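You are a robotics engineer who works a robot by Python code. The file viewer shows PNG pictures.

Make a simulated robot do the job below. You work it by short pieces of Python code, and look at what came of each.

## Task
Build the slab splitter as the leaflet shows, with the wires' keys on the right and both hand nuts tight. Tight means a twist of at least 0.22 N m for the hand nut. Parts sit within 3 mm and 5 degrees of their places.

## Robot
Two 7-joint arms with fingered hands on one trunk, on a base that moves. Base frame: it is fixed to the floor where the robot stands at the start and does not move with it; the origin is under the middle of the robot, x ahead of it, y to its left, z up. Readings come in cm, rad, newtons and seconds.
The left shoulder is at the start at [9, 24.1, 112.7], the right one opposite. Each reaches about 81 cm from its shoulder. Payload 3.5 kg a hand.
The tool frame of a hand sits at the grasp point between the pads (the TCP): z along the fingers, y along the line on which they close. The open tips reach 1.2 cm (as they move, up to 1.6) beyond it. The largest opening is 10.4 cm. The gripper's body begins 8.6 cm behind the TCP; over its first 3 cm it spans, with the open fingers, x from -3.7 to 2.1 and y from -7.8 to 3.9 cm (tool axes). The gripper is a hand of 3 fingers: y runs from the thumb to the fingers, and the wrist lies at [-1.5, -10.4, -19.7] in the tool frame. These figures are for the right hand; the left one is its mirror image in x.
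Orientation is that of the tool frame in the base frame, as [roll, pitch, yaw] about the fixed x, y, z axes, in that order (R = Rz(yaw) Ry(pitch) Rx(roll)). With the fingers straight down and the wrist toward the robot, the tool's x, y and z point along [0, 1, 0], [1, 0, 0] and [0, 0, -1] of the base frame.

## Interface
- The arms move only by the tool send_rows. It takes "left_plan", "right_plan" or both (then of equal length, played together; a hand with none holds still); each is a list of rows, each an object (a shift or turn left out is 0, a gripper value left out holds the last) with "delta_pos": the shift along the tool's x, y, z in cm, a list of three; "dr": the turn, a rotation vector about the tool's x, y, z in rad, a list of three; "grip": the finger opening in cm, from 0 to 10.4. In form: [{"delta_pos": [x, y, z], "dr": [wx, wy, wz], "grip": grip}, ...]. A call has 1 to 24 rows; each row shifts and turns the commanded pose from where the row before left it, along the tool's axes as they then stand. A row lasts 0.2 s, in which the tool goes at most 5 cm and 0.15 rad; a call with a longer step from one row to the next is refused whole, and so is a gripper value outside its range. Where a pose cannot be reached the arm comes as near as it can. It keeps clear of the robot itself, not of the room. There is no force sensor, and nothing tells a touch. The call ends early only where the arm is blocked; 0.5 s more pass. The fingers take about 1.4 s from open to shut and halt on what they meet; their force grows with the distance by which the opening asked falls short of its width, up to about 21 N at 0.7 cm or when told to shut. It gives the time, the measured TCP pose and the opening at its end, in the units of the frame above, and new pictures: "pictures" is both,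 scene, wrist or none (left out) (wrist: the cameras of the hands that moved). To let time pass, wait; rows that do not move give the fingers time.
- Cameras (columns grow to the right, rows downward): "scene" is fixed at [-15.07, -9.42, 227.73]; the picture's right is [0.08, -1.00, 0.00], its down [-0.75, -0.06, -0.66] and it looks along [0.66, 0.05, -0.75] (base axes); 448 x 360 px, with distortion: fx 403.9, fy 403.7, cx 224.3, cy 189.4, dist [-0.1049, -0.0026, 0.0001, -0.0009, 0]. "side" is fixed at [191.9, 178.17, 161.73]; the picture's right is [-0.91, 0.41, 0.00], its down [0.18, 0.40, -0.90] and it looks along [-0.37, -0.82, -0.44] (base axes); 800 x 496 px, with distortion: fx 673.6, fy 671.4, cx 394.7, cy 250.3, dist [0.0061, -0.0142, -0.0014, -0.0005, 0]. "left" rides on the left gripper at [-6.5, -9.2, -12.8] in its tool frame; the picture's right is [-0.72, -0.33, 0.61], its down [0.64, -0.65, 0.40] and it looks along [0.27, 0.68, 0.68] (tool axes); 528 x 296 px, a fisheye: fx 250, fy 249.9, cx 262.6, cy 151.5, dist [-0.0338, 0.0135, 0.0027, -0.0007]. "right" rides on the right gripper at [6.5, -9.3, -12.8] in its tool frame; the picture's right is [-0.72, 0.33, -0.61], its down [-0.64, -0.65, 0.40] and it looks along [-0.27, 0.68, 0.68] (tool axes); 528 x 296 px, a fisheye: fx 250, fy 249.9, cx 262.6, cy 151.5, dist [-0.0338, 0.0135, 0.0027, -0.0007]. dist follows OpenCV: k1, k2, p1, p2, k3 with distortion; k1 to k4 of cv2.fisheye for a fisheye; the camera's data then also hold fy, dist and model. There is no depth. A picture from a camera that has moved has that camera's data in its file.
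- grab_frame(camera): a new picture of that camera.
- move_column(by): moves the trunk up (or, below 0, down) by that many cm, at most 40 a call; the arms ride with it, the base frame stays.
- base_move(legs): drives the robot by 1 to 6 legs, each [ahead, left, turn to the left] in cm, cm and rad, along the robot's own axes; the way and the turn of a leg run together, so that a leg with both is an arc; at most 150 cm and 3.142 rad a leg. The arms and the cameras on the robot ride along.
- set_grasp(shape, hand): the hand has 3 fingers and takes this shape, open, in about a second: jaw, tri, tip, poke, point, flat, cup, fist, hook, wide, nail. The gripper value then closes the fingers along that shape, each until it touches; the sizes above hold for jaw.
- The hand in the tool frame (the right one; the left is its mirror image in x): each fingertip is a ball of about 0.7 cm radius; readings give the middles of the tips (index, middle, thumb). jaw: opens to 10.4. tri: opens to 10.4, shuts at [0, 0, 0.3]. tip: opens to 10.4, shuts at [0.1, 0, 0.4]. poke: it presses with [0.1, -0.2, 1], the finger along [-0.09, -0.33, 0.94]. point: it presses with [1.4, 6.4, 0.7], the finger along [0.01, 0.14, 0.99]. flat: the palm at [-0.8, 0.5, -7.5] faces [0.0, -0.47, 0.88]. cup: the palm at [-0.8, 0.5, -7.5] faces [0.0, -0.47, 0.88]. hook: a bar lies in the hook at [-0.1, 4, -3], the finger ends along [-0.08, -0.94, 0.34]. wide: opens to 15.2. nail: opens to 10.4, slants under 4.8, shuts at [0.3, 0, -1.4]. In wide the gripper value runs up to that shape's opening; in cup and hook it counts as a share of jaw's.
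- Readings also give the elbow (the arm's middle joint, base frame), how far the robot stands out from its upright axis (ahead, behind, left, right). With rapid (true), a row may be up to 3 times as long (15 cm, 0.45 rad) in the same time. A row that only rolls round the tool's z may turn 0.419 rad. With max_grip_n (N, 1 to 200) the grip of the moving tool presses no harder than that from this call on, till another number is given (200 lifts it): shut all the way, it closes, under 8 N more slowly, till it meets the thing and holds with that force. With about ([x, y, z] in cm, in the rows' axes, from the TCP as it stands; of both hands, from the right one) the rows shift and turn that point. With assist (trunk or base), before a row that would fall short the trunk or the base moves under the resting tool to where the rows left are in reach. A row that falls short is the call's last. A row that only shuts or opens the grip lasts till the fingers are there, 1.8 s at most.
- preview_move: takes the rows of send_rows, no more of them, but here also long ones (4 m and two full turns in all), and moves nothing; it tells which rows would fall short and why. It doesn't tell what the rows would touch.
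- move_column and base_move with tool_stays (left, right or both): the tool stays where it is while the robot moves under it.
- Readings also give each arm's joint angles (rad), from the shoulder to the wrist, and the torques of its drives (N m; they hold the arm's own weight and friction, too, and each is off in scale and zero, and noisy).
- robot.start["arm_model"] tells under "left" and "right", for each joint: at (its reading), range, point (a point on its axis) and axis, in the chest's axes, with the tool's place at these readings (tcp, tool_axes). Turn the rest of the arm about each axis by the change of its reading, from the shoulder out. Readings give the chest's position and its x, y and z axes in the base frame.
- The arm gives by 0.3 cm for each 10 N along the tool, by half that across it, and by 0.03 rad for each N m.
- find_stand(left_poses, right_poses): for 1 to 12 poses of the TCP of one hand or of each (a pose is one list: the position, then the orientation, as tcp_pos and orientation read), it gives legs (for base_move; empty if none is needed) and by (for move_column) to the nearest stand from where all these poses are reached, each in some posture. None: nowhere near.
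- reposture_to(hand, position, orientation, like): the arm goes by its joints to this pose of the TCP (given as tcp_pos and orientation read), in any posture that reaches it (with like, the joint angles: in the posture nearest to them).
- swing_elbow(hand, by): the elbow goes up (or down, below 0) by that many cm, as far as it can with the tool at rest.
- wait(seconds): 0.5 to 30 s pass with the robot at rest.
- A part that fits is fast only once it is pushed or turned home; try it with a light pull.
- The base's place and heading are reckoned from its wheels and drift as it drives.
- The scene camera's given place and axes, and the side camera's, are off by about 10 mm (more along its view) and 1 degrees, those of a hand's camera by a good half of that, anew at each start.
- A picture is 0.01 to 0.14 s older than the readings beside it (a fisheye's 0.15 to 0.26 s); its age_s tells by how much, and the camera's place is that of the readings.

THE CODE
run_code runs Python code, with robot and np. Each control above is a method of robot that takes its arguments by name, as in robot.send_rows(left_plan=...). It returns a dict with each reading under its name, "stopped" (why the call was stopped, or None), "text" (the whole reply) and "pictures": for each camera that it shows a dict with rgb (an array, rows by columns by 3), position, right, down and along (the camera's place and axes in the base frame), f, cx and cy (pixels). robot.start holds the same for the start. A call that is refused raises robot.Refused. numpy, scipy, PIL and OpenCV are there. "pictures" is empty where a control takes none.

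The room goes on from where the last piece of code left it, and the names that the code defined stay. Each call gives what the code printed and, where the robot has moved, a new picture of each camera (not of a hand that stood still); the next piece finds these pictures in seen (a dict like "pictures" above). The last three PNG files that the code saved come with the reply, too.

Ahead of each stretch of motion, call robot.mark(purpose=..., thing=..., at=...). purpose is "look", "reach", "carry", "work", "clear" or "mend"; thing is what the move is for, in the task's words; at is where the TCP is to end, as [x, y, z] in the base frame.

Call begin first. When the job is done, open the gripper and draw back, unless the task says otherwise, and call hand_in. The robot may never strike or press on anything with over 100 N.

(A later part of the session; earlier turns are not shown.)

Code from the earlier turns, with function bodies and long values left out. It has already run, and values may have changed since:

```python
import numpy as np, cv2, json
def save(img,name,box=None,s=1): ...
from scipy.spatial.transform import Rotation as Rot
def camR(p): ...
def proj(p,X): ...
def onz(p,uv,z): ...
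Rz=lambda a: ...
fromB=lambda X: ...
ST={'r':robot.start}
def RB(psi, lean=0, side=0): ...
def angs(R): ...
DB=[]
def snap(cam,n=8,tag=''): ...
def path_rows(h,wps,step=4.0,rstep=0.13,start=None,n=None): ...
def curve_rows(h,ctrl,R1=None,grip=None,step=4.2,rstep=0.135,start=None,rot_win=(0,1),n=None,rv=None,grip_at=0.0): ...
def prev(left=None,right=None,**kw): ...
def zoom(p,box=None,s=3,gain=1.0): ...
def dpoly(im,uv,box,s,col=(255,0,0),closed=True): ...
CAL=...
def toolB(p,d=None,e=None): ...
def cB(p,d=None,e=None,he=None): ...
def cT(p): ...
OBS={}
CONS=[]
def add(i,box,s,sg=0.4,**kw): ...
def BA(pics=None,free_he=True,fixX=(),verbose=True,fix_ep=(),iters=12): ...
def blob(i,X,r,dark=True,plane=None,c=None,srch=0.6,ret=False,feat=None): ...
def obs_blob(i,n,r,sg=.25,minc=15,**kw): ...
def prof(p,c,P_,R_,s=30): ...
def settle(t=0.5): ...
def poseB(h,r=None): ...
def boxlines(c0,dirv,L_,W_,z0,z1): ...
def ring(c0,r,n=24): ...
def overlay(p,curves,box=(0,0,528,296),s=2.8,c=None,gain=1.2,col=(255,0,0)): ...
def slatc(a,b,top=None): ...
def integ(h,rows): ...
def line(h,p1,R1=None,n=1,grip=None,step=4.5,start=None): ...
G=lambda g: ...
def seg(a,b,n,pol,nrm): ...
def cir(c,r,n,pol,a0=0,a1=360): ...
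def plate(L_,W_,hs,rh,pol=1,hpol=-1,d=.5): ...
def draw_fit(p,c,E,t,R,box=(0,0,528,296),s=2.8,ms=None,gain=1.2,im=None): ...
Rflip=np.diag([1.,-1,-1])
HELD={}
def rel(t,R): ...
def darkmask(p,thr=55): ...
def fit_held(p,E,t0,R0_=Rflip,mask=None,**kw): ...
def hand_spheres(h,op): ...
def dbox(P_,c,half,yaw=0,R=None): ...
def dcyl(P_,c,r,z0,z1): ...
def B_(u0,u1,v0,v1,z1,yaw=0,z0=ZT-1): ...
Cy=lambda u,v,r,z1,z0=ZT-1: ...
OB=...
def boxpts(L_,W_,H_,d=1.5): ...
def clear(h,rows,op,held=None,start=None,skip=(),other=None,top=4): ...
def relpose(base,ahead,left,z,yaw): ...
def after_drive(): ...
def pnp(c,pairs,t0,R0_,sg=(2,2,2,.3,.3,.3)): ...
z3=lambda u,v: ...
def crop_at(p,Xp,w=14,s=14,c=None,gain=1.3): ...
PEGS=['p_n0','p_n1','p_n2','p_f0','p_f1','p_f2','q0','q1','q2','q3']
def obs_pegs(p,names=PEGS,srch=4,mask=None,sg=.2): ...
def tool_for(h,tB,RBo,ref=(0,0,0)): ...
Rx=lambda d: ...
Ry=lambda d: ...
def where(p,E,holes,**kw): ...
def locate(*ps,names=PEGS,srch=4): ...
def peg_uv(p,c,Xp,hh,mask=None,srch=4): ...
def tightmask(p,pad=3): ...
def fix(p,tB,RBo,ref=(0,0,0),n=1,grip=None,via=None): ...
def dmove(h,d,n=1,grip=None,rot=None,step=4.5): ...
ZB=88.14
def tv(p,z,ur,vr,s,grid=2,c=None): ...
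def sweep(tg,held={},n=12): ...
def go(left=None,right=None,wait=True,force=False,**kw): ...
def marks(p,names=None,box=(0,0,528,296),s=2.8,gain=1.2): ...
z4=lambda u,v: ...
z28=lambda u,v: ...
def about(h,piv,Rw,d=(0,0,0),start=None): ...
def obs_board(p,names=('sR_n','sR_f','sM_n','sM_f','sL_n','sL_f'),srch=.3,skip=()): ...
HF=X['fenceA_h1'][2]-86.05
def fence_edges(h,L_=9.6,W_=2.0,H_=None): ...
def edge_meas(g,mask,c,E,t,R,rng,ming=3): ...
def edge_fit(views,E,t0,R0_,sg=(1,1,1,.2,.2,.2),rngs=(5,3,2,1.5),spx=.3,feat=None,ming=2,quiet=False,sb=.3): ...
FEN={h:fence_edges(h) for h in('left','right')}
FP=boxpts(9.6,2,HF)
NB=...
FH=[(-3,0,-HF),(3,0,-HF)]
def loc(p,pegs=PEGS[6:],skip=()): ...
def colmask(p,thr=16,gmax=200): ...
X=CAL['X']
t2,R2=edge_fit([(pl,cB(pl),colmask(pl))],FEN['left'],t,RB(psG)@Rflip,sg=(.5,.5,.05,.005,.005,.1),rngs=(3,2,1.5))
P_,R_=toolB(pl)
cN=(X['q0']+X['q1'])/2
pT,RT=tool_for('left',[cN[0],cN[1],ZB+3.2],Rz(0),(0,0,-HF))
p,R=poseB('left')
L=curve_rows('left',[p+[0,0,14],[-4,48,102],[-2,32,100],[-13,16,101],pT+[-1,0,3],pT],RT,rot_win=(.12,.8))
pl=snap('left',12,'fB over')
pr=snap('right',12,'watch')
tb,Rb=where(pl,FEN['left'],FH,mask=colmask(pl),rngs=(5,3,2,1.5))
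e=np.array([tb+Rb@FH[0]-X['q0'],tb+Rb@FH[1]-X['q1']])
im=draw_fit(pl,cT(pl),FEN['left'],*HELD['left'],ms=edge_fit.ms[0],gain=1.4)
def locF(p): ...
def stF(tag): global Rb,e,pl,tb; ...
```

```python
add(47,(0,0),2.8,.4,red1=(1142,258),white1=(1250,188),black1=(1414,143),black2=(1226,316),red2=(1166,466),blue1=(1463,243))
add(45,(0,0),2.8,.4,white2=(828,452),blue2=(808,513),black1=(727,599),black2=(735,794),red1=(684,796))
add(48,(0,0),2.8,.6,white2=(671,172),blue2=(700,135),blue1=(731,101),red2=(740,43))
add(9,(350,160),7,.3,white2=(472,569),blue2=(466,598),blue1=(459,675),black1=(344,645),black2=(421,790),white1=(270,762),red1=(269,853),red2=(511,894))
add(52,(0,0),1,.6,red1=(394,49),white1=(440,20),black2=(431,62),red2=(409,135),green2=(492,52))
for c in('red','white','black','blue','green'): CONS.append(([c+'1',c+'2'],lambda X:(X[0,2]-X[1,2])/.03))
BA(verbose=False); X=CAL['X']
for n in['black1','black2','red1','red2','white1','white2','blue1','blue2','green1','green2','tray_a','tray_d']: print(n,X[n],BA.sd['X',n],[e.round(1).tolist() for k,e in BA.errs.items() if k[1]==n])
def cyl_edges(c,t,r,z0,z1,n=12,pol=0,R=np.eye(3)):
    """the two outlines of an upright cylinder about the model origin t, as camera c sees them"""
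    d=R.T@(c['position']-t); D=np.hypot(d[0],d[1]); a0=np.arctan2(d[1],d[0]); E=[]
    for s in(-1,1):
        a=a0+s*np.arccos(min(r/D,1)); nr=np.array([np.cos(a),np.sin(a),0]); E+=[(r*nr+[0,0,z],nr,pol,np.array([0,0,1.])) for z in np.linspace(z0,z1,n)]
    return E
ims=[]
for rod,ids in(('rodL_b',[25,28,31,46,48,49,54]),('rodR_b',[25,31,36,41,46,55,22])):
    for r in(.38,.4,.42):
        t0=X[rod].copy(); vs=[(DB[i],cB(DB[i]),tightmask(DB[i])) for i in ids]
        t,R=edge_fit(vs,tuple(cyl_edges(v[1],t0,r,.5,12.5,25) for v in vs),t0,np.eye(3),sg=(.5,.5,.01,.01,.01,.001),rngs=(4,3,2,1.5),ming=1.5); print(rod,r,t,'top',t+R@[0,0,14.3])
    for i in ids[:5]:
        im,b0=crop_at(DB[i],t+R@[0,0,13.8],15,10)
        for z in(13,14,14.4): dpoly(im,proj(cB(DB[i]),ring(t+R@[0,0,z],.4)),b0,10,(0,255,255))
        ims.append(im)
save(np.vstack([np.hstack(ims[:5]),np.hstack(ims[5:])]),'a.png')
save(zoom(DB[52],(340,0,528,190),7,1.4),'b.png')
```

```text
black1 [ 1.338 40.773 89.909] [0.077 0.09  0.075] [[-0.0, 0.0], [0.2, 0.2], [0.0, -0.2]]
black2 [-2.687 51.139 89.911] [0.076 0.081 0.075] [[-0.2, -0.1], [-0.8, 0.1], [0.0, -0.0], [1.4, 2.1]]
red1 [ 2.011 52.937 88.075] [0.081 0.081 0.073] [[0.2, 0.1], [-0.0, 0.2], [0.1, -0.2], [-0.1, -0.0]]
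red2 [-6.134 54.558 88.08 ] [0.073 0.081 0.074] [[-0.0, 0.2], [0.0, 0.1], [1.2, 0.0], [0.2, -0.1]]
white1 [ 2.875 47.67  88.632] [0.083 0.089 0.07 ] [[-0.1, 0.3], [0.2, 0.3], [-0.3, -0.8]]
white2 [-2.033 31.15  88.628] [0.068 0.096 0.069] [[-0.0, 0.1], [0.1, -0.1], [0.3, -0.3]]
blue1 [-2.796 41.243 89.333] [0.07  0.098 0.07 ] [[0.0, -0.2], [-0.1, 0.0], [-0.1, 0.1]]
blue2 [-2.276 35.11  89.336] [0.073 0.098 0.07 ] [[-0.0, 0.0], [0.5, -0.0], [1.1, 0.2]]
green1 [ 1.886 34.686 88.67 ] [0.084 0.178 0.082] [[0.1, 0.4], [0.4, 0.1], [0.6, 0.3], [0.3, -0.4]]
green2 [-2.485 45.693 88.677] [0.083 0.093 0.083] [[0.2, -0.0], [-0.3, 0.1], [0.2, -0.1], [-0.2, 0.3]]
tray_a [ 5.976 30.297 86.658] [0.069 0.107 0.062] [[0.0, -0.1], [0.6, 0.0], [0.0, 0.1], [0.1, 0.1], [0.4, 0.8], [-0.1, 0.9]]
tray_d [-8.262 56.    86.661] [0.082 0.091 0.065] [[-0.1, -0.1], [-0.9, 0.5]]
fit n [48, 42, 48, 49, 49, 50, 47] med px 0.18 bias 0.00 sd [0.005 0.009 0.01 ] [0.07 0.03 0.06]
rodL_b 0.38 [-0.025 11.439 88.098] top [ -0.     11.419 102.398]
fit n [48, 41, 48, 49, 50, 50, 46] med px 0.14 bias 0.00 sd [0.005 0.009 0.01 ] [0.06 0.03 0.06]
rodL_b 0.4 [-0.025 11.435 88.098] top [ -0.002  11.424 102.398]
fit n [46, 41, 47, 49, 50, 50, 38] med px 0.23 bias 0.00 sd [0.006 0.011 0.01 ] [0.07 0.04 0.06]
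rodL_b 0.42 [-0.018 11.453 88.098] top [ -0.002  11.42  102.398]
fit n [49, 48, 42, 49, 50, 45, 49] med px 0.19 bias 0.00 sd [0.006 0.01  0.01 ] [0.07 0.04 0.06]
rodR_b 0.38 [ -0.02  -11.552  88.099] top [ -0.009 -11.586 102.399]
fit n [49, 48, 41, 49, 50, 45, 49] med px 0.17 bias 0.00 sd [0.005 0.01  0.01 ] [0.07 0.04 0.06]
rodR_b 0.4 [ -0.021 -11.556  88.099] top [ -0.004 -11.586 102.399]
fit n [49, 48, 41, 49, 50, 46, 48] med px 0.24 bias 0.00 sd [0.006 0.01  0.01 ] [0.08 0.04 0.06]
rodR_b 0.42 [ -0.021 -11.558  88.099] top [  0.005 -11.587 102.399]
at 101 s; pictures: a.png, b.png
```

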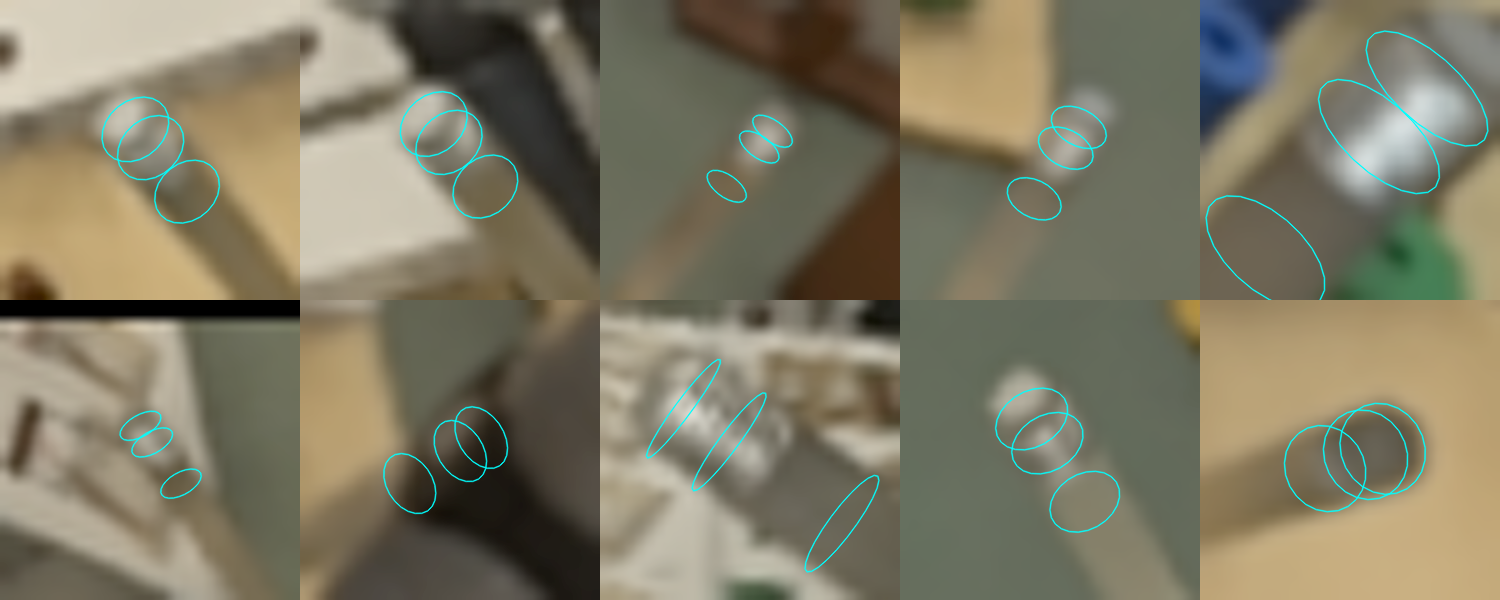

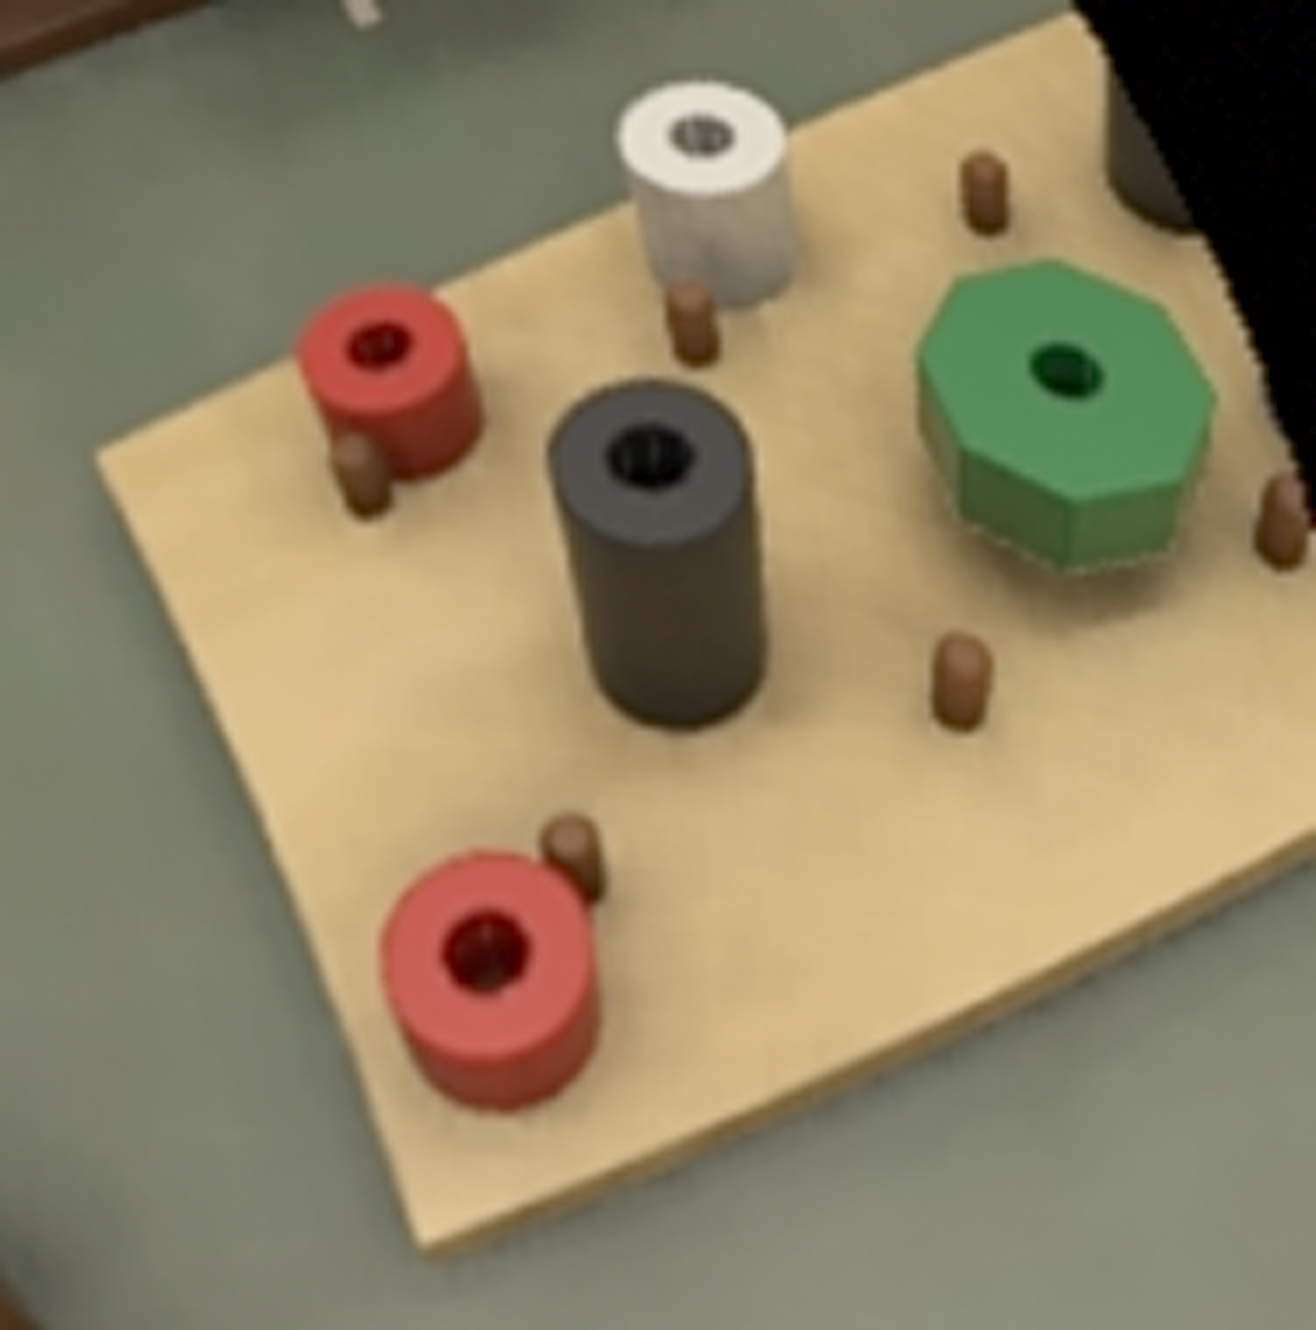

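```python
ROD={'L':np.array([-.012,11.43,102.75]),'R':np.array([-.012,-11.57,102.75])}; ZTR=86.66
OB['rodL']=Cy(*ROD['L'][:2],.4,102.75); OB['rodR']=Cy(*ROD['R'][:2],.4,102.75); OB['fenceN']=B_(-11,-1.4,7.28,9.28,ZB+HF)
for n in PEGS[6:]: OB.pop(n,None)
tp=list(onz(cB(DB[47]),[z28(*a) for a in[(1133,297),(1243,250),(1341,206),(1193,433),(1316,381),(1424,328)]],ZTR+.55))+list(onz(cB(DB[45]),[z28(*a) for a in[(753,578),(837,582),(822,670),(720,737),(804,757),(704,817),(789,531)]],ZTR+.55))
print(np.array(tp))
a,b=np.array(tp[0]),np.array(tp[2]); dv=(b-a)/2; du=np.array(tp[3])-a
TP=[a+i*dv+j*du for i in range(5) for j in range(2)]; print(np.array(TP))
OB['tray']=B_(-7.2,4.9,29.7,56.6,ZTR,yaw=5)
for k,t in enumerate(TP): OB['tp%d'%k]=Cy(t[0],t[1],.32,ZTR+1.15)
SPH={'black':3.25,'red':1.42,'white':1.97,'blue':2.68}
for c in SPH:
    for k in'12': OB[c+k]=Cy(*X[c+k][:2],1.0,X[c+k][2])
for k in'12': OB['green'+k]=Cy(*X['green'+k][:2],1.8,X['green'+k][2])
def best_yaw(h,n,dz,op=3.1,gone=(),rng=range(-100,91,10)):
    out=[]; s=-1 if h=='right' else 1
    for ps in rng:
        R=RB(ps); p=X[n]-R@[.25*s,0,0]+[0,0,.38-dz]
        c=clear(h,line(h,p,start=(p+[0,0,3],R),n=2),op,start=(p+[0,0,3],R),skip=(n,'table','tray')+tuple(gone),top=1)[0]; out.append((ps,c[1][0],c[0]))
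    return out
gone=[]
for n,dz in(('black1',1.0),('black2',1.0),('red1',.65),('red2',.65),('white1',.8),('white2',.8),('blue1',.9),('blue2',.9)):
    print(n,[(a,b) for a,b,c in best_yaw('left',n,dz,gone=gone)]); gone.append(n)
im=tv(DB[45],ZTR+.55,(-10,8),(28,58),40)
for t in TP: cv2.circle(im,(int((58-t[1])*40),int((8-t[0])*40)),12,(255,0,0),1)
save(im,'a.png')
```

```text
[[ 1.061 53.825 87.21 ]
 [ 1.397 48.84  87.21 ]
 [ 1.786 43.953 87.21 ]
 [-4.939 53.305 87.21 ]
 [-4.589 48.342 87.21 ]
 [-4.136 43.394 87.21 ]
 [ 2.157 38.914 87.21 ]
 [-3.759 38.39  87.21 ]
 [-4.227 43.378 87.21 ]
 [ 1.342 48.799 87.21 ]
 [-4.587 48.314 87.21 ]
 [ 0.826 53.859 87.21 ]
 [ 0.407 35.742 87.21 ]]
[[ 1.061 53.825 87.21 ]
 [-4.939 53.305 87.21 ]
 [ 1.423 48.889 87.21 ]
 [-4.577 48.37  87.21 ]
 [ 1.786 43.953 87.21 ]
 [-4.215 43.434 87.21 ]
 [ 2.148 39.018 87.21 ]
 [-3.852 38.499 87.21 ]
 [ 2.51  34.082 87.21 ]
 [-3.49  33.563 87.21 ]]
black1 [(-100, 0.4), (-90, 0.35), (-80, 0.35), (-70, 0.42), (-60, 0.41), (-50, 0.35), (-40, 0.35), (-30, 0.29), (-20, 0.12), (-10, 0.08), (0, 0.2), (10, 0.44), (20, 0.76), (30, 1.01), (40, 0.71), (50, 0.51), (60, 0.43), (70, 0.47), (80, 0.61), (90, 0.46)]
black2 [(-100, 0.5), (-90, 0.61), (-80, 0.6), (-70, 0.5), (-60, 0.53), (-50, 0.49), (-40, 0.55), (-30, 0.71), (-20, 0.96), (-10, 1.12), (0, 1.05), (10, 1.11), (20, 1.07), (30, 0.81), (40, 0.65), (50, 0.6), (60, 0.66), (70, 0.74), (80, 0.62), (90, 0.61)]
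red1 [(-100, 0.0), (-90, -0.01), (-80, 0.21), (-70, -0.03), (-60, -0.09), (-50, -0.14), (-40, -0.1), (-30, 0.02), (-20, 0.2), (-10, 0.4), (0, 0.62), (10, 0.85), (20, 1.07), (30, 1.29), (40, 1.4), (50, 1.13), (60, 0.86), (70, 0.71), (80, 0.51), (90, 0.32)]
red2 [(-100, 0.29), (-90, 0.0), (-80, -0.23), (-70, -0.37), (-60, -0.34), (-50, -0.15), (-40, -0.21), (-30, -0.36), (-20, -0.35), (-10, -0.18), (0, 0.08), (10, 0.37), (20, 0.67), (30, 0.97), (40, 1.26), (50, 1.43), (60, 1.15), (70, 0.87), (80, 0.57), (90, 0.27)]
white1 [(-100, 0.56), (-90, 0.4), (-80, 0.15), (-70, -0.17), (-60, -0.47), (-50, -0.66), (-40, -0.63), (-30, -0.4), (-20, -0.09), (-10, 0.24), (0, 0.57), (10, 0.46), (20, 0.46), (30, 0.58), (40, 0.83), (50, 0.71), (60, 0.52), (70, 0.48), (80, 0.47), (90, 0.14)]
white2 [(-100, -0.56), (-90, -0.58), (-80, -0.53), (-70, -0.53), (-60, -0.52), (-50, -0.25), (-40, 0.11), (-30, 0.51), (-20, 0.9), (-10, 0.8), (0, 0.27), (10, -0.1), (20, -0.21), (30, -0.21), (40, -0.2), (50, -0.21), (60, -0.5), (70, -0.88), (80, -0.88), (90, -0.88)]
blue1 [(-100, -0.42), (-90, -0.35), (-80, -0.15), (-70, -0.09), (-60, -0.1), (-50, -0.02), (-40, 0.21), (-30, 0.52), (-20, 0.87), (-10, 1.22), (0, 1.55), (10, 1.13), (20, 0.71), (30, 0.31), (40, -0.05), (50, -0.33), (60, -0.49), (70, -0.5), (80, -0.35), (90, -0.3)]
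blue2 [(-100, -0.11), (-90, 0.03), (-80, 0.27), (-70, 0.4), (-60, -0.0), (-50, -0.36), (-40, -0.63), (-30, -0.78), (-20, -0.76), (-10, -0.57), (0, -0.61), (10, -0.77), (20, -0.77), (30, -0.6), (40, -0.3), (50, -0.09), (60, -0.03), (70, 0.15), (80, 0.4), (90, 0.43)]
at 101 s; pictures: a.png
```

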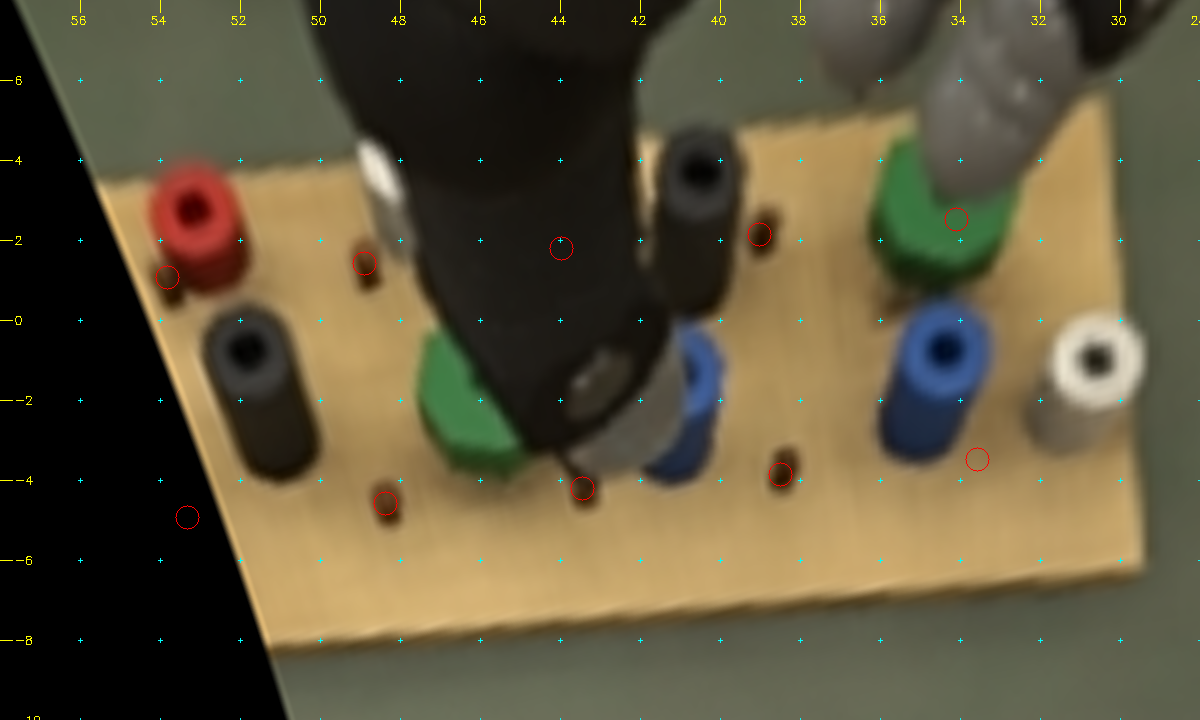

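```python
OB.pop('tp8'); OB.pop('tp9')
GZ={'black':1.0,'red':.62,'white':.8,'blue':.9}
def sp_grasp(n,ps,h='left'):
    R=RB(ps); s=-1 if h=='right' else 1; return X[n]-R@[.25*s,-.1,0]+[0,0,.38-GZ[n[:-1]]],R
g,Rg=sp_grasp('black1',30); p,R=poseB('left')
L=G(3.1)+curve_rows('left',[p+[0,0,12],[-9,14,108],[-2,34,106],g+[0,0,9],g+[0,0,3.5]],Rg,rot_win=(.12,.95))
print(len(L),clear('left',L,3.1,top=5))
robot.mark(purpose='reach',thing='black spacer',at=list(fromB(g))); go(L)
pl=snap('left',12,'black1 hover'); print(blob(pl['id'],X['black1'],.45,ret=True),X['black1'])
save(marks(pl,['black1','black2','red1','red2','white1','white2','blue1','blue2','green1','green2','tray_a','tray_b','tray_c','tray_d','rodL_b','brd_FL','brd_BL']),'a.png')
```

```text
21 [('fenceN', (0.22, 0, 2)), ('slatL', (1.51, 0, 1)), ('black1', (2.04, 20, 2)), ('rodL', (2.43, 0, 16)), ('board', (2.73, 0, 1))]
left [ 1.566 40.635 92.821] [30.19  0.17  0.27] open 3.18 elb [-31.  52. 118.] t 107.0
(array([ 1.313, 40.817, 89.909]), np.float32(0.4585325), np.float32(49.389996), np.uint8(1)) [ 1.338 40.773 89.909]
at 107 s; pictures: scene, left, side, a.png
```

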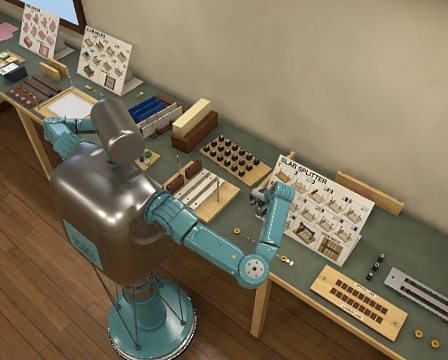

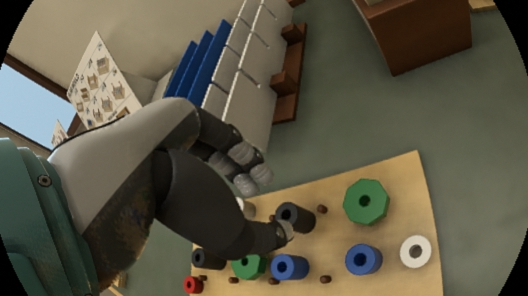

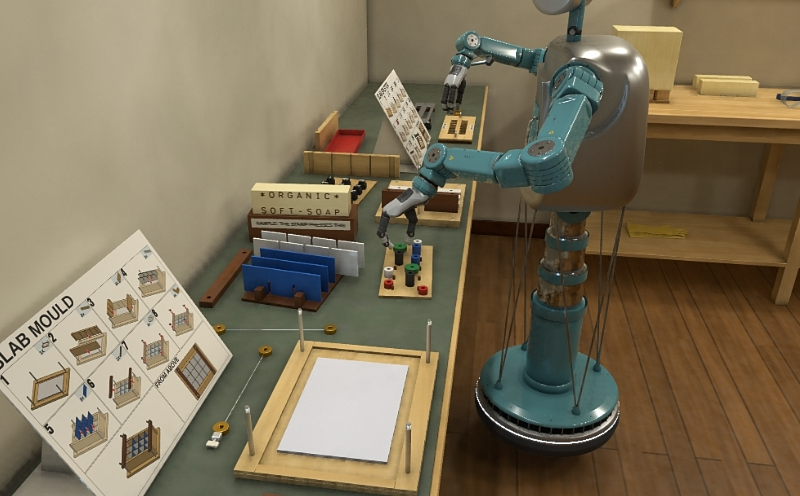

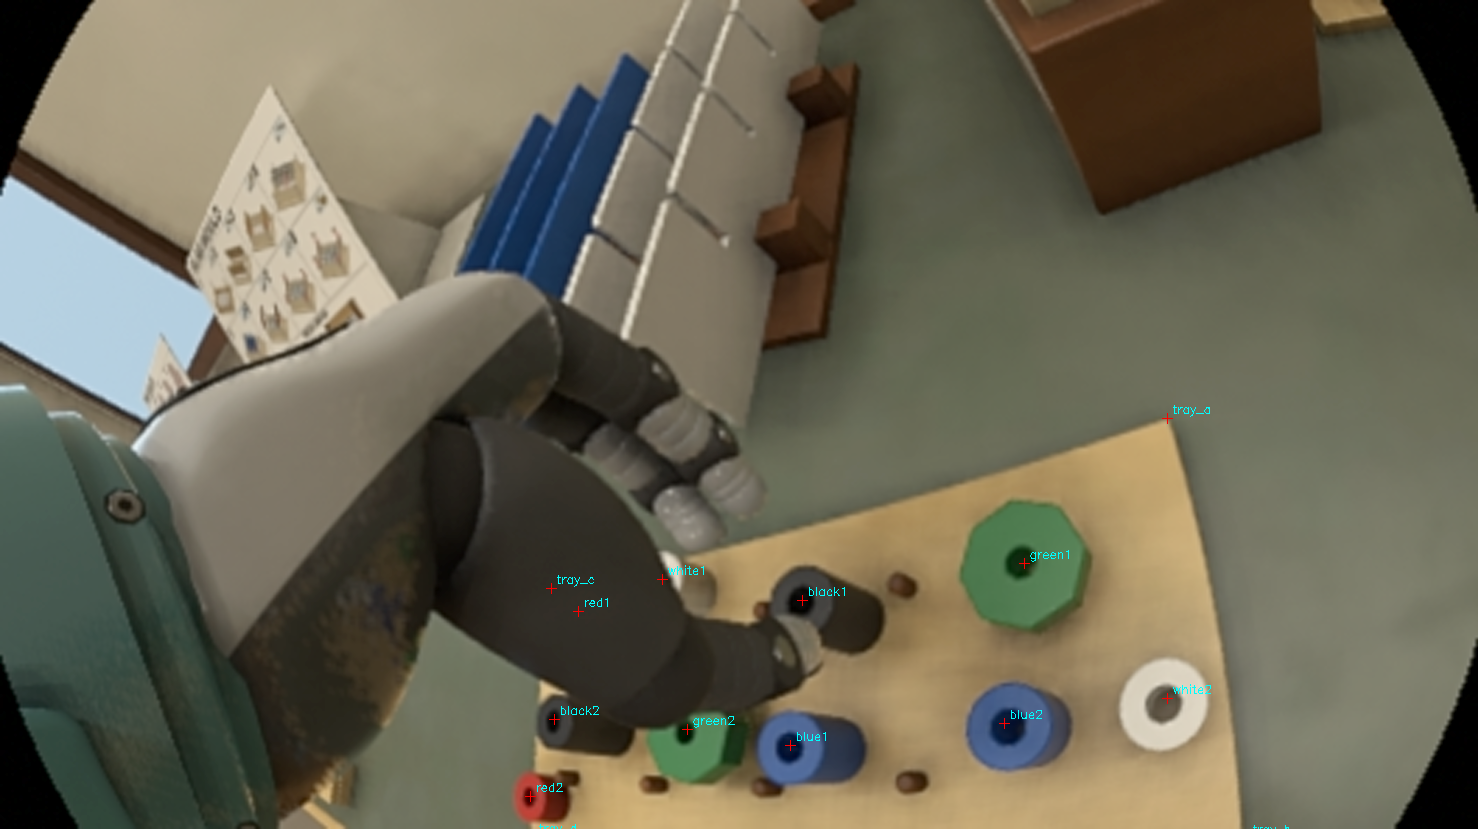

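```python
SPN=['black1','black2','red1','red2','white1','white2','blue1','blue2','green1','green2']
def obs_tray(p,names,srch=.35):
    got=[]; c=cB(p); m=tightmask(p)
    for n in names:
        uv=proj(c,X[n])[0]; Xc=(X[n]-c['position'])@camR(c)
        if Xc[2]<0 or not(7<uv[0]<520 and 7<uv[1]<289) or not m[int(uv[1]),int(uv[0])]: continue
        Pt,rr,con,ok=blob(p['id'],X[n],.45,ret=True,srch=srch)
        if con>20 and .36<rr<.55: OBS[p['id'],n]=(proj(c,Pt)[0],.25); got.append((n,(Pt-X[n])[:2].round(2).tolist()))
    return got
print(obs_tray(pl,['black1','white2','blue1','blue2','green1','red2'])); print(obs_tray(DB[52],['black2','red1','red2','white1','green2'])); print(obs_tray(DB[47],['black1','black2','red1','red2','white1','green2']))
add(pl['id'],(0,0),2.8,.4,tray_a=(1168,418)); BA(verbose=2); X=CAL['X']
for n in SPN: print(n,X[n])
def spacer_edges(c,t,R,H_,r=1.0):
    d=R.T@(c['position']-t); a0=np.degrees(np.arctan2(d[1],d[0]))
    return cir([0,0,0],r,36,0)+cir([0,0,0],.45,16,-1)+cyl_edges(c,t,r,-.2,-H_+.15,max(4,int(H_*5)),R=R)+cir([0,0,-H_],r,14,0,a0-70,a0+80)
g,Rg=sp_grasp('black1',30)
go(line('left',g,Rg,step=1.3)+G(0),max_grip_n=13)
pl=snap('left',12,'black1 grip'); P_,R_=toolB(pl); t0=R_.T@(X['black1']-P_); print(t0,ST['r']['left_fingertips'])
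E=spacer_edges(cT(pl),t0,Rflip,3.25); HELD['left']=fit_held(pl,E,t0,Rflip,mask=tightmask(pl,1),sg=(.5,.5,.1,.1,.1,.001),rngs=(4,3,2,1.5))
save(np.hstack([zoom(pl,(215,160,315,260),7,1.7),draw_fit(pl,cT(pl),E,*HELD['left'],box=(215,160,315,260),s=7,ms=edge_fit.ms[0],gain=1.7)]),'a.png')
```

```text
[('white2', [-0.12, 0.09]), ('blue1', [-0.06, 0.02]), ('blue2', [-0.08, -0.11]), ('green1', [0.05, 0.11]), ('red2', [-0.08, 0.11])]
[('black2', [-0.06, 0.04]), ('red1', [0.01, 0.02]), ('red2', [-0.04, 0.03]), ('white1', [0.03, -0.02]), ('green2', [-0.02, 0.01])]
[('black1', [0.02, 0.03]), ('black2', [-0.05, 0.03]), ('red1', [0.0, 0.0]), ('red2', [-0.0, 0.0]), ('white1', [0.01, 0.0]), ('green2', [-0.0, 0.03])]
('he', 'left') [-0.1486, 0.0131, -0.5359, 0.0082, -0.0057, -0.0057] sd [0.0269, 0.0234, 0.0427, 0.0007, 0.0007, 0.0007]
('he', 'right') [-0.3543, 0.7115, 0.2334, 0.0011, -0.0039, -0.0087] sd [0.0274, 0.0258, 0.042, 0.0007, 0.0008, 0.0007]
('ep', 3) [104.5661, 13.6931, -0.5389] sd [0.0518, 0.0631, 0.0011]
('ep', 4) [104.1976, 13.0561, -0.5539] sd [0.0532, 0.0626, 0.0011]
pic 58 left fB home 3 med 0.12 [-0.026 -0.046  0.07  -0.001  0.    -0.   ] []
pic 59 left black1 hover 6 med 0.07 [ 0.021  0.    -0.011 -0.    -0.     0.   ] []
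black1 [ 1.347 40.788 89.917]
black2 [-2.74  51.162 89.916]
red1 [ 1.992 52.939 88.117]
red2 [-6.168 54.565 88.124]
white1 [ 2.836 47.676 88.698]
white2 [-2.115 31.221 88.694]
blue1 [-2.817 41.246 89.338]
blue2 [-2.316 35.    89.333]
green1 [ 1.967 34.775 88.694]
green2 [-2.508 45.718 88.7  ]
left [ 1.606 40.646 89.251] [29.94 -0.09  0.01] open 1.43 elb [-31.  51. 116.] t 109.8
[ 0.316 -0.117 -0.655] [[-0.7, 1.19, 0.36], [1.12, 1.46, 0.38], [-0.01, -1.67, 0.29]]
fit n [62] med px 0.18 bias 0.35 sd [0.026 0.039 0.049] [0.36 0.24 0.06]
left in hand [ 0.072 -0.268 -1.146] [-1.13  0.44  0.  ]
at 110 s; pictures: scene, left, side, a.png
```

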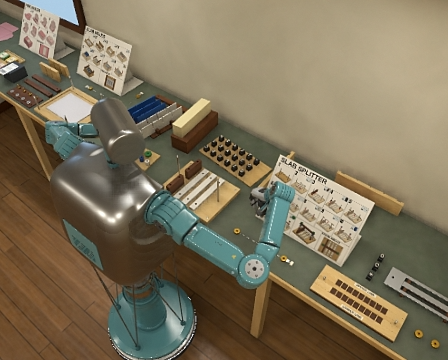

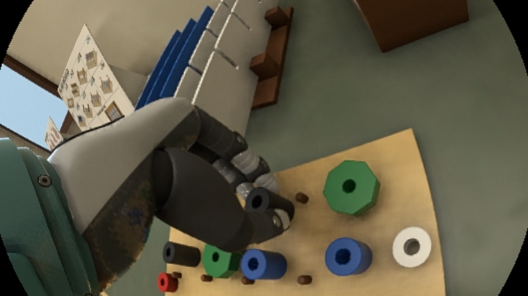

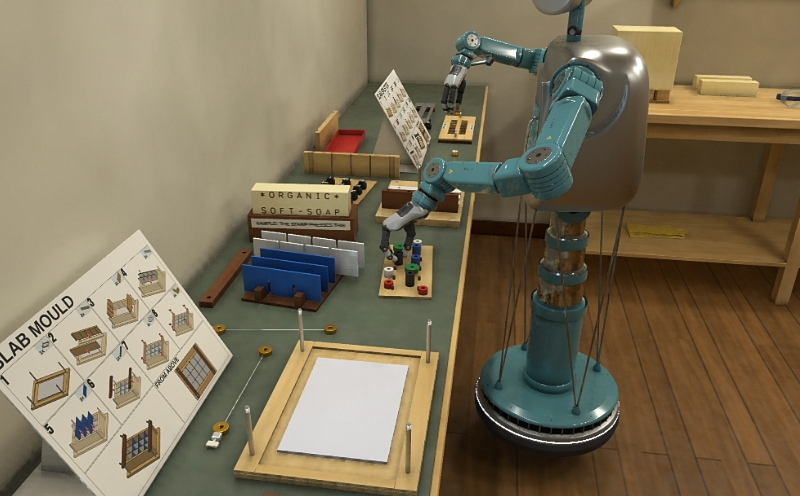

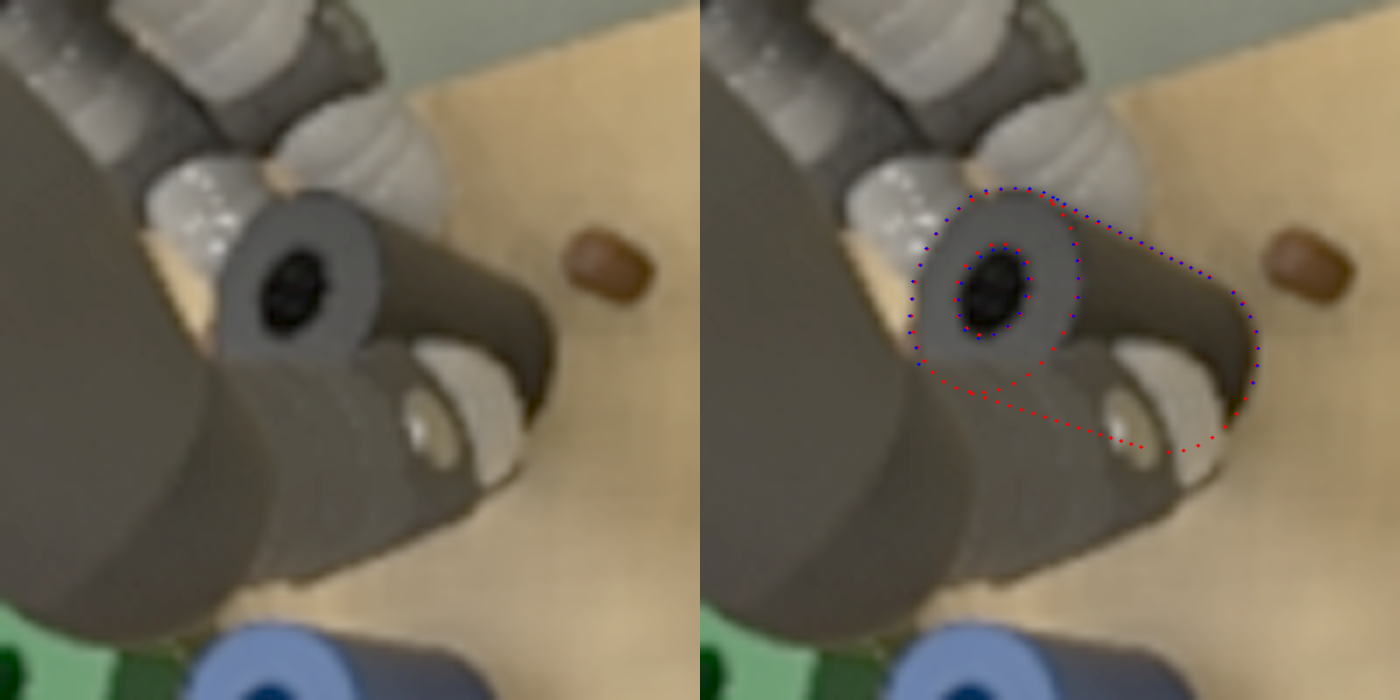

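```python
for n,ids in(('black2',[47,52,45]),('white2',[59,60,45]),('blue2',[59,60,45]),('red2',[47,52]),('red1',[47,52])):
    for r in(1.0,1.05,1.1):
        vs=[(DB[i],cB(DB[i]),tightmask(DB[i])) for i in ids]; H_=X[n][2]-ZTR
        t,R=edge_fit(vs,tuple(spacer_edges(v[1],X[n],np.eye(3),H_,r) for v in vs),X[n],np.eye(3),sg=(.3,.3,.3,.001,.001,.001),rngs=(3,2,1.5),quiet=True)
        print(n,r,t,'med %.2f mean %.2f'%(np.median(np.abs(edge_fit.r)),np.median(edge_fit.r)))
```

```text
black2 1.0 [-2.852 51.159 90.063] med 0.34 mean -0.29
black2 1.05 [-2.744 51.167 89.942] med 0.16 mean -0.11
black2 1.1 [-2.655 51.146 89.829] med 0.23 mean 0.20
white2 1.0 [-2.174 31.137 89.742] med 0.23 mean -0.08
white2 1.05 [-2.128 31.195 88.854] med 0.28 mean -0.20
white2 1.1 [-2.103 31.217 88.736] med 0.25 mean 0.16
blue2 1.0 [-2.373 34.933 89.462] med 0.42 mean -0.35
blue2 1.05 [-2.31 34.95 89.46] med 0.27 mean -0.19
blue2 1.1 [-2.298 34.987 89.363] med 0.26 mean 0.16
red2 1.0 [-6.511 54.584 88.848] med 0.53 mean -0.40
red2 1.05 [-6.304 54.574 88.431] med 0.29 mean -0.13
red2 1.1 [-6.102 54.565 88.019] med 0.21 mean 0.04
red1 1.0 [ 1.689 52.975 88.457] med 0.41 mean -0.35
red1 1.05 [ 1.881 52.959 88.252] med 0.20 mean -0.12
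red1 1.1 [ 2.077 52.935 88.035] med 0.14 mean 0.07
at 110 s; pictures: none, as the robot has not moved
```

```python
RS=1.08
def spacer_edges(c,t,R,H_,r=RS):
    d=R.T@(c['position']-t); a0=np.degrees(np.arctan2(d[1],d[0]))
    return cir([0,0,0],r,36,0)+cir([0,0,0],.45,16,-1)+cyl_edges(c,t,r,-.2,-H_+.15,max(4,int(H_*5)),R=R)+cir([0,0,-H_],r,14,0,a0-70,a0+80)
def fit_sp(p,t0,R0_,H_,sz=.05,rngs=(4,3,2,1.5)):
    t,R=t0,R0_
    for k in range(2):
        E=spacer_edges(cT(p),t,R,H_); t,R=edge_fit([(p,cT(p),tightmask(p,1))],E,np.array([t[0],t[1],t0[2]]),R,sg=(.5,.5,sz,.1,.1,.001),rngs=rngs if k==0 else (1.5,),spx=.45,quiet=k==0)
    print(p['cam'],'in hand',*rel(t,R),'bottom',t+R@[0,0,-H_]); return t,R
HELD['left']=fit_sp(pl,t0,Rflip,3.25); OB.pop('black1')
def cylpts(r,H_): return np.array([(r*np.cos(a),r*np.sin(a),z,0) for a in np.arange(8)*np.pi/4 for z in(0,-H_)])
def over_rod(h,side,psi,H_,gap):
    t,R=HELD[h]; Ro=RB(psi)@Rflip
    # keep the model's spin about its own axis as it is in the hand
    ax=RB(psi)@R[:,2]; Q=Rot.align_vectors([[0,0,1.]],[ax])[0].as_matrix(); Ro=Q@RB(psi)@R
    return tool_for(h,ROD[side]+[0,0,gap],Ro,(0,0,-H_))
pT,RT=over_rod('left','R',-45,3.25,.8); print(pT,angs(RT)); p,R=poseB('left')
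L=curve_rows('left',[p+[0,0,16],[-1,30,112],[0,10,109],pT+[0,4,2],pT],RT,rot_win=(.15,.9))
print(len(L),clear('left',L,2,(cylpts(RS,3.25),HELD['left']),top=5))
robot.mark(purpose='carry',thing='black spacer',at=list(fromB([0,-11.57,96.6]))); go(L)
pl=snap('left',12,'black1 over'); pr=snap('right',12,'black1 over')
save(marks(pl,NB),'a.png'); save(marks(pr,NB,(140,0,340,150),6),'b.png')
```

```text
fit n [60] med px 0.11 bias 0.04 sd [0.023 0.034 0.043] [0.5  0.32 0.06]
left in hand [ 0.353  0.075 -0.661] [0.51 0.09 0.  ] bottom [0.358 0.046 2.589]
[ -0.312 -11.771 106.139] [-45.      0.513  -0.088]
16 [('tp6', (0.64, 0, 31)), ('rodR', (1.05, 15, 33)), ('tray', (1.3, 0, 35)), ('blue1', (1.66, 0, 2)), ('tp4', (1.72, 0, 37))]
left [ -0.561 -11.512 106.302] [-44.97   0.67  -0.37] open 1.55 elb [-10.  23. 116.] t 114.0
at 114 s; pictures: scene, left, side, a.png, b.png
```

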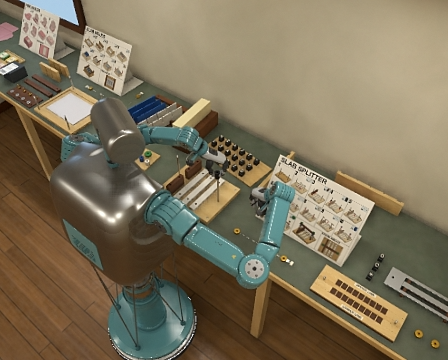

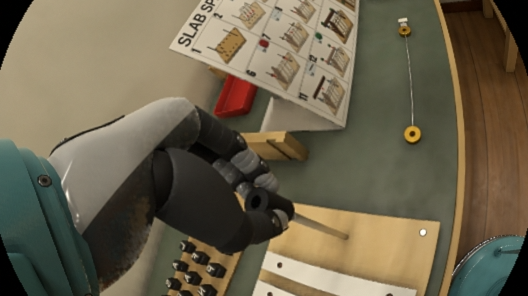

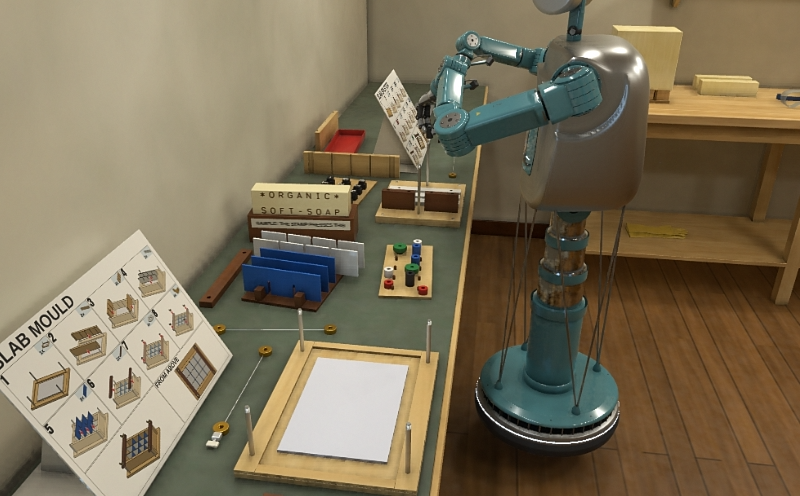

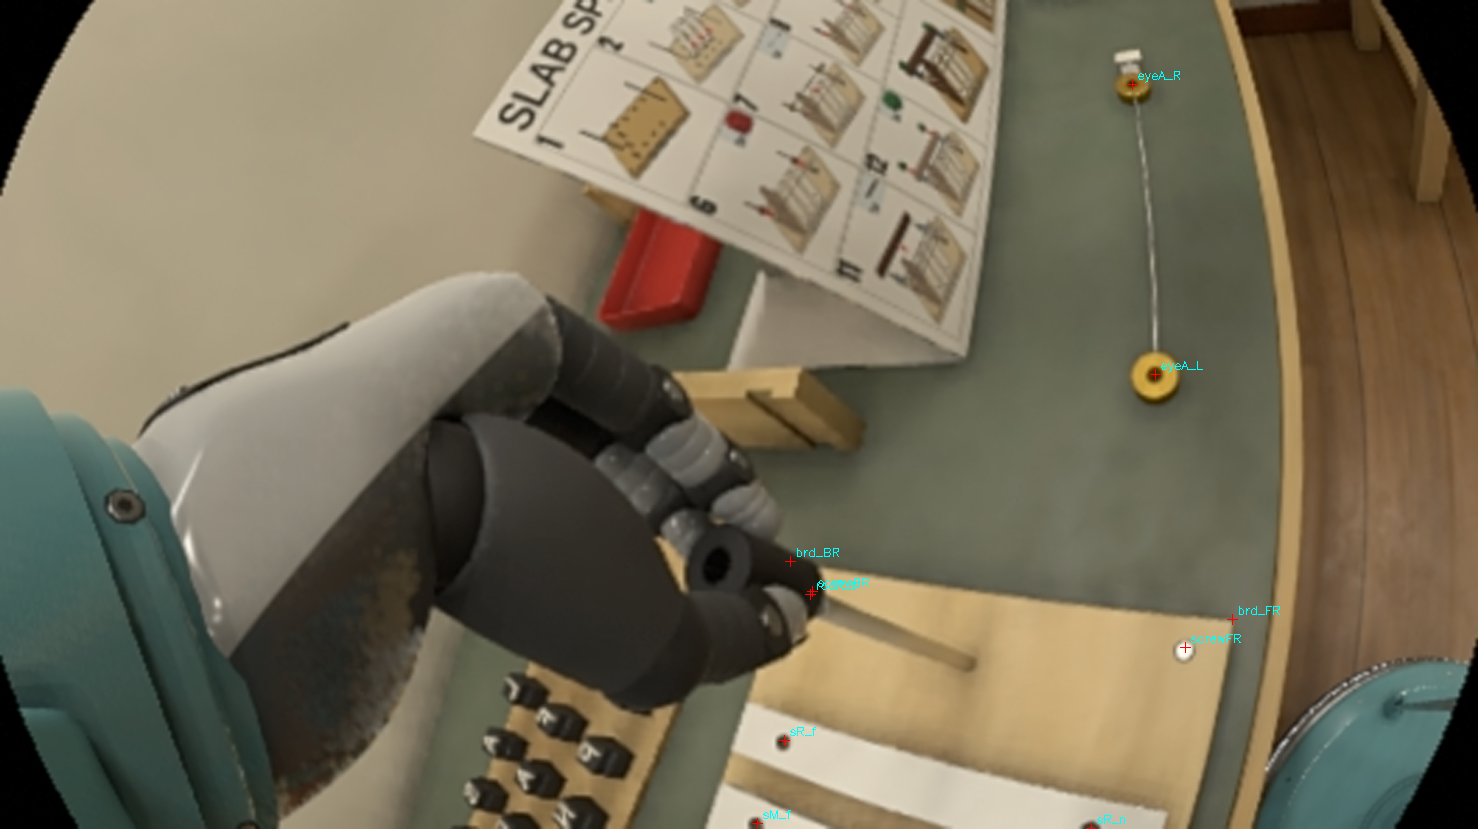

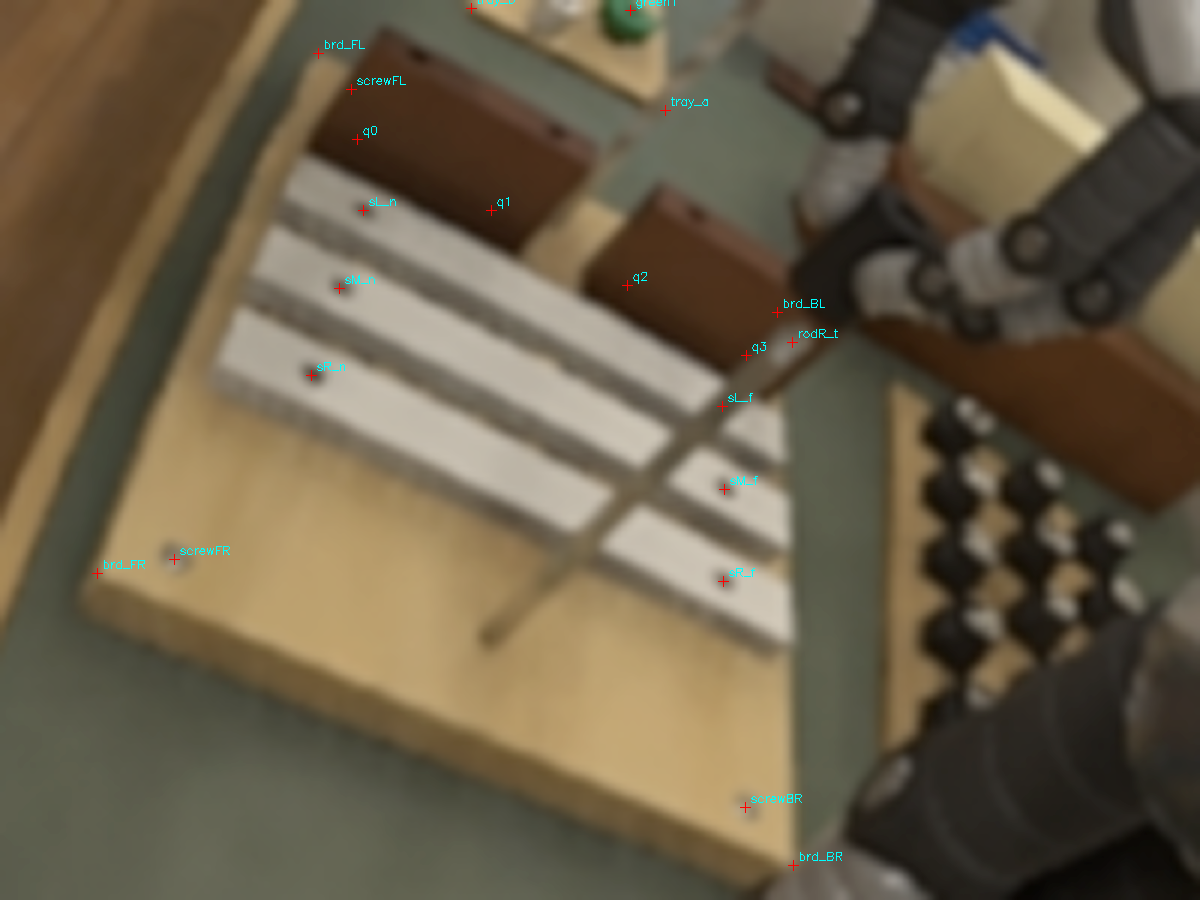

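```python
STK={'L':ZB,'R':ZB}
def scene_edges(c):
    E=[]
    for s in'RML':
        a,b=X['s%s_n'%s],X['s%s_f'%s]; R=Rz(np.arctan2(b[1]-a[1],b[0]-a[0])); E+=[((a+b)/2+R@p,R@n,pol) for p,n,pol in plate(22,2.8,(-8,8),.45,d=1.5)]
    for s in'LR':
        t=np.array([*ROD[s][:2],0]); z0=STK[s]+(1 if STK[s]==ZB else 0)+.8
        if z0<101: E+=[(p+t,n,pol,tg) for p,n,pol,tg in cyl_edges(c,t,.4,z0,101.5,int((101.5-z0)*2.5)+2)]
    # drop what the fences hide
    P_=np.array([e[0] for e in E]); ok=np.ones(len(E),bool)
    for a in np.linspace(.02,.6,30):
        Q=P_+a*(c['position']-P_)
        for n in('fenceN','fenceF'): ok&=OB[n](Q)>.15
    Xc=(P_-c['position'])@camR(c); ok&=Xc[:,2]>.3*np.linalg.norm(Xc,axis=1)
    return [e for e,o in zip(E,ok) if o]
def refine(p,hide=(),rngs=(2.5,1.5,1.2),quiet=False):
    CAL['pic'][p['id']]=np.zeros(6); c=cB(p); P_,R_=toolB(p); m=tightmask(p).copy()
    t=np.array(p['r'][p['cam']+'_fingertips']); u=proj(cT(p),t); k=proj(cT(p),[[0,4,-3],[0,3,-8]])
    cv2.fillConvexPoly(m,cv2.convexHull(np.vstack([a+d for a in np.vstack([u[:2],k]) for d in([-17,0],[17,0],[0,-17],[0,17])]).astype(np.int32)),0)
    for Q in hide: cv2.fillConvexPoly(m,cv2.convexHull(np.vstack([proj(c,Q)+d for d in([-3,0],[3,0],[0,-3],[0,3])]).astype(np.int32)),0)
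    E=[(e[0]-P_,)+tuple(e[1:]) for e in scene_edges(c)]
    t,R=edge_fit([(p,c,m)],E,P_,np.eye(3),sg=(.06,.06,.05,.0018,.0018,.002),rngs=rngs,spx=.5,quiet=True)
    CAL['pic'][p['id']]=np.r_[R.T@(P_-t),Rot.from_matrix(R.T).as_rotvec()]
    if not quiet: print(' refine',p['id'],'n',len(edge_fit.r),'med %.2f'%np.median(np.abs(edge_fit.r)),CAL['pic'][p['id']],'sd',edge_fit.sd[:3])
    return E,t,R,c
def meas_sp(tag,side,H_,z0):
    global pl
    pl=snap('left',12,tag); HELD['left']=fit_sp(pl,np.r_[HELD['left'][0][:2],z0],HELD['left'][1],H_,sz=.06)
    t,R=HELD['left']; P_,R_=toolB(pl); o=refine(pl,[P_+(t+cylpts(RS,H_)[:,:3]@R.T)@R_.T]); P_,R_=toolB(pl)
    b=P_+R_@(t+R@[0,0,-H_]); print('bottom - rod tip',b-ROD[side],'axis',R_@R[:,2]); return b-ROD[side],o
z0=HELD['left'][0][2]
e,o=meas_sp('black1 over','R',3.25,z0)
im=draw_fit(pl,o[3],o[0],o[1],o[2],box=(200,150,440,296),s=6,gain=1.4); im=draw_fit(pl,cT(pl),spacer_edges(cT(pl),*HELD['left'],3.25),*HELD['left'],box=(200,150,440,296),s=6,im=im); save(im,'a.png')
```

```text
fit n [59] med px 0.13 bias 0.01 sd [0.026 0.038 0.048] [0.51 0.33 0.06]
left in hand [ 0.413  0.093 -0.682] [ 0.58 -1.19 -0.01] bottom [0.345 0.06  2.567]
 refine 63 n 106 med 0.13 [-0.038 -0.119 -0.01  -0.     0.     0.   ] sd [0.039 0.016 0.04 ]
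bottom - rod tip [-0.277  0.06   0.991] axis [0.018 0.021 1.   ]
at 114 s; pictures: a.png
```

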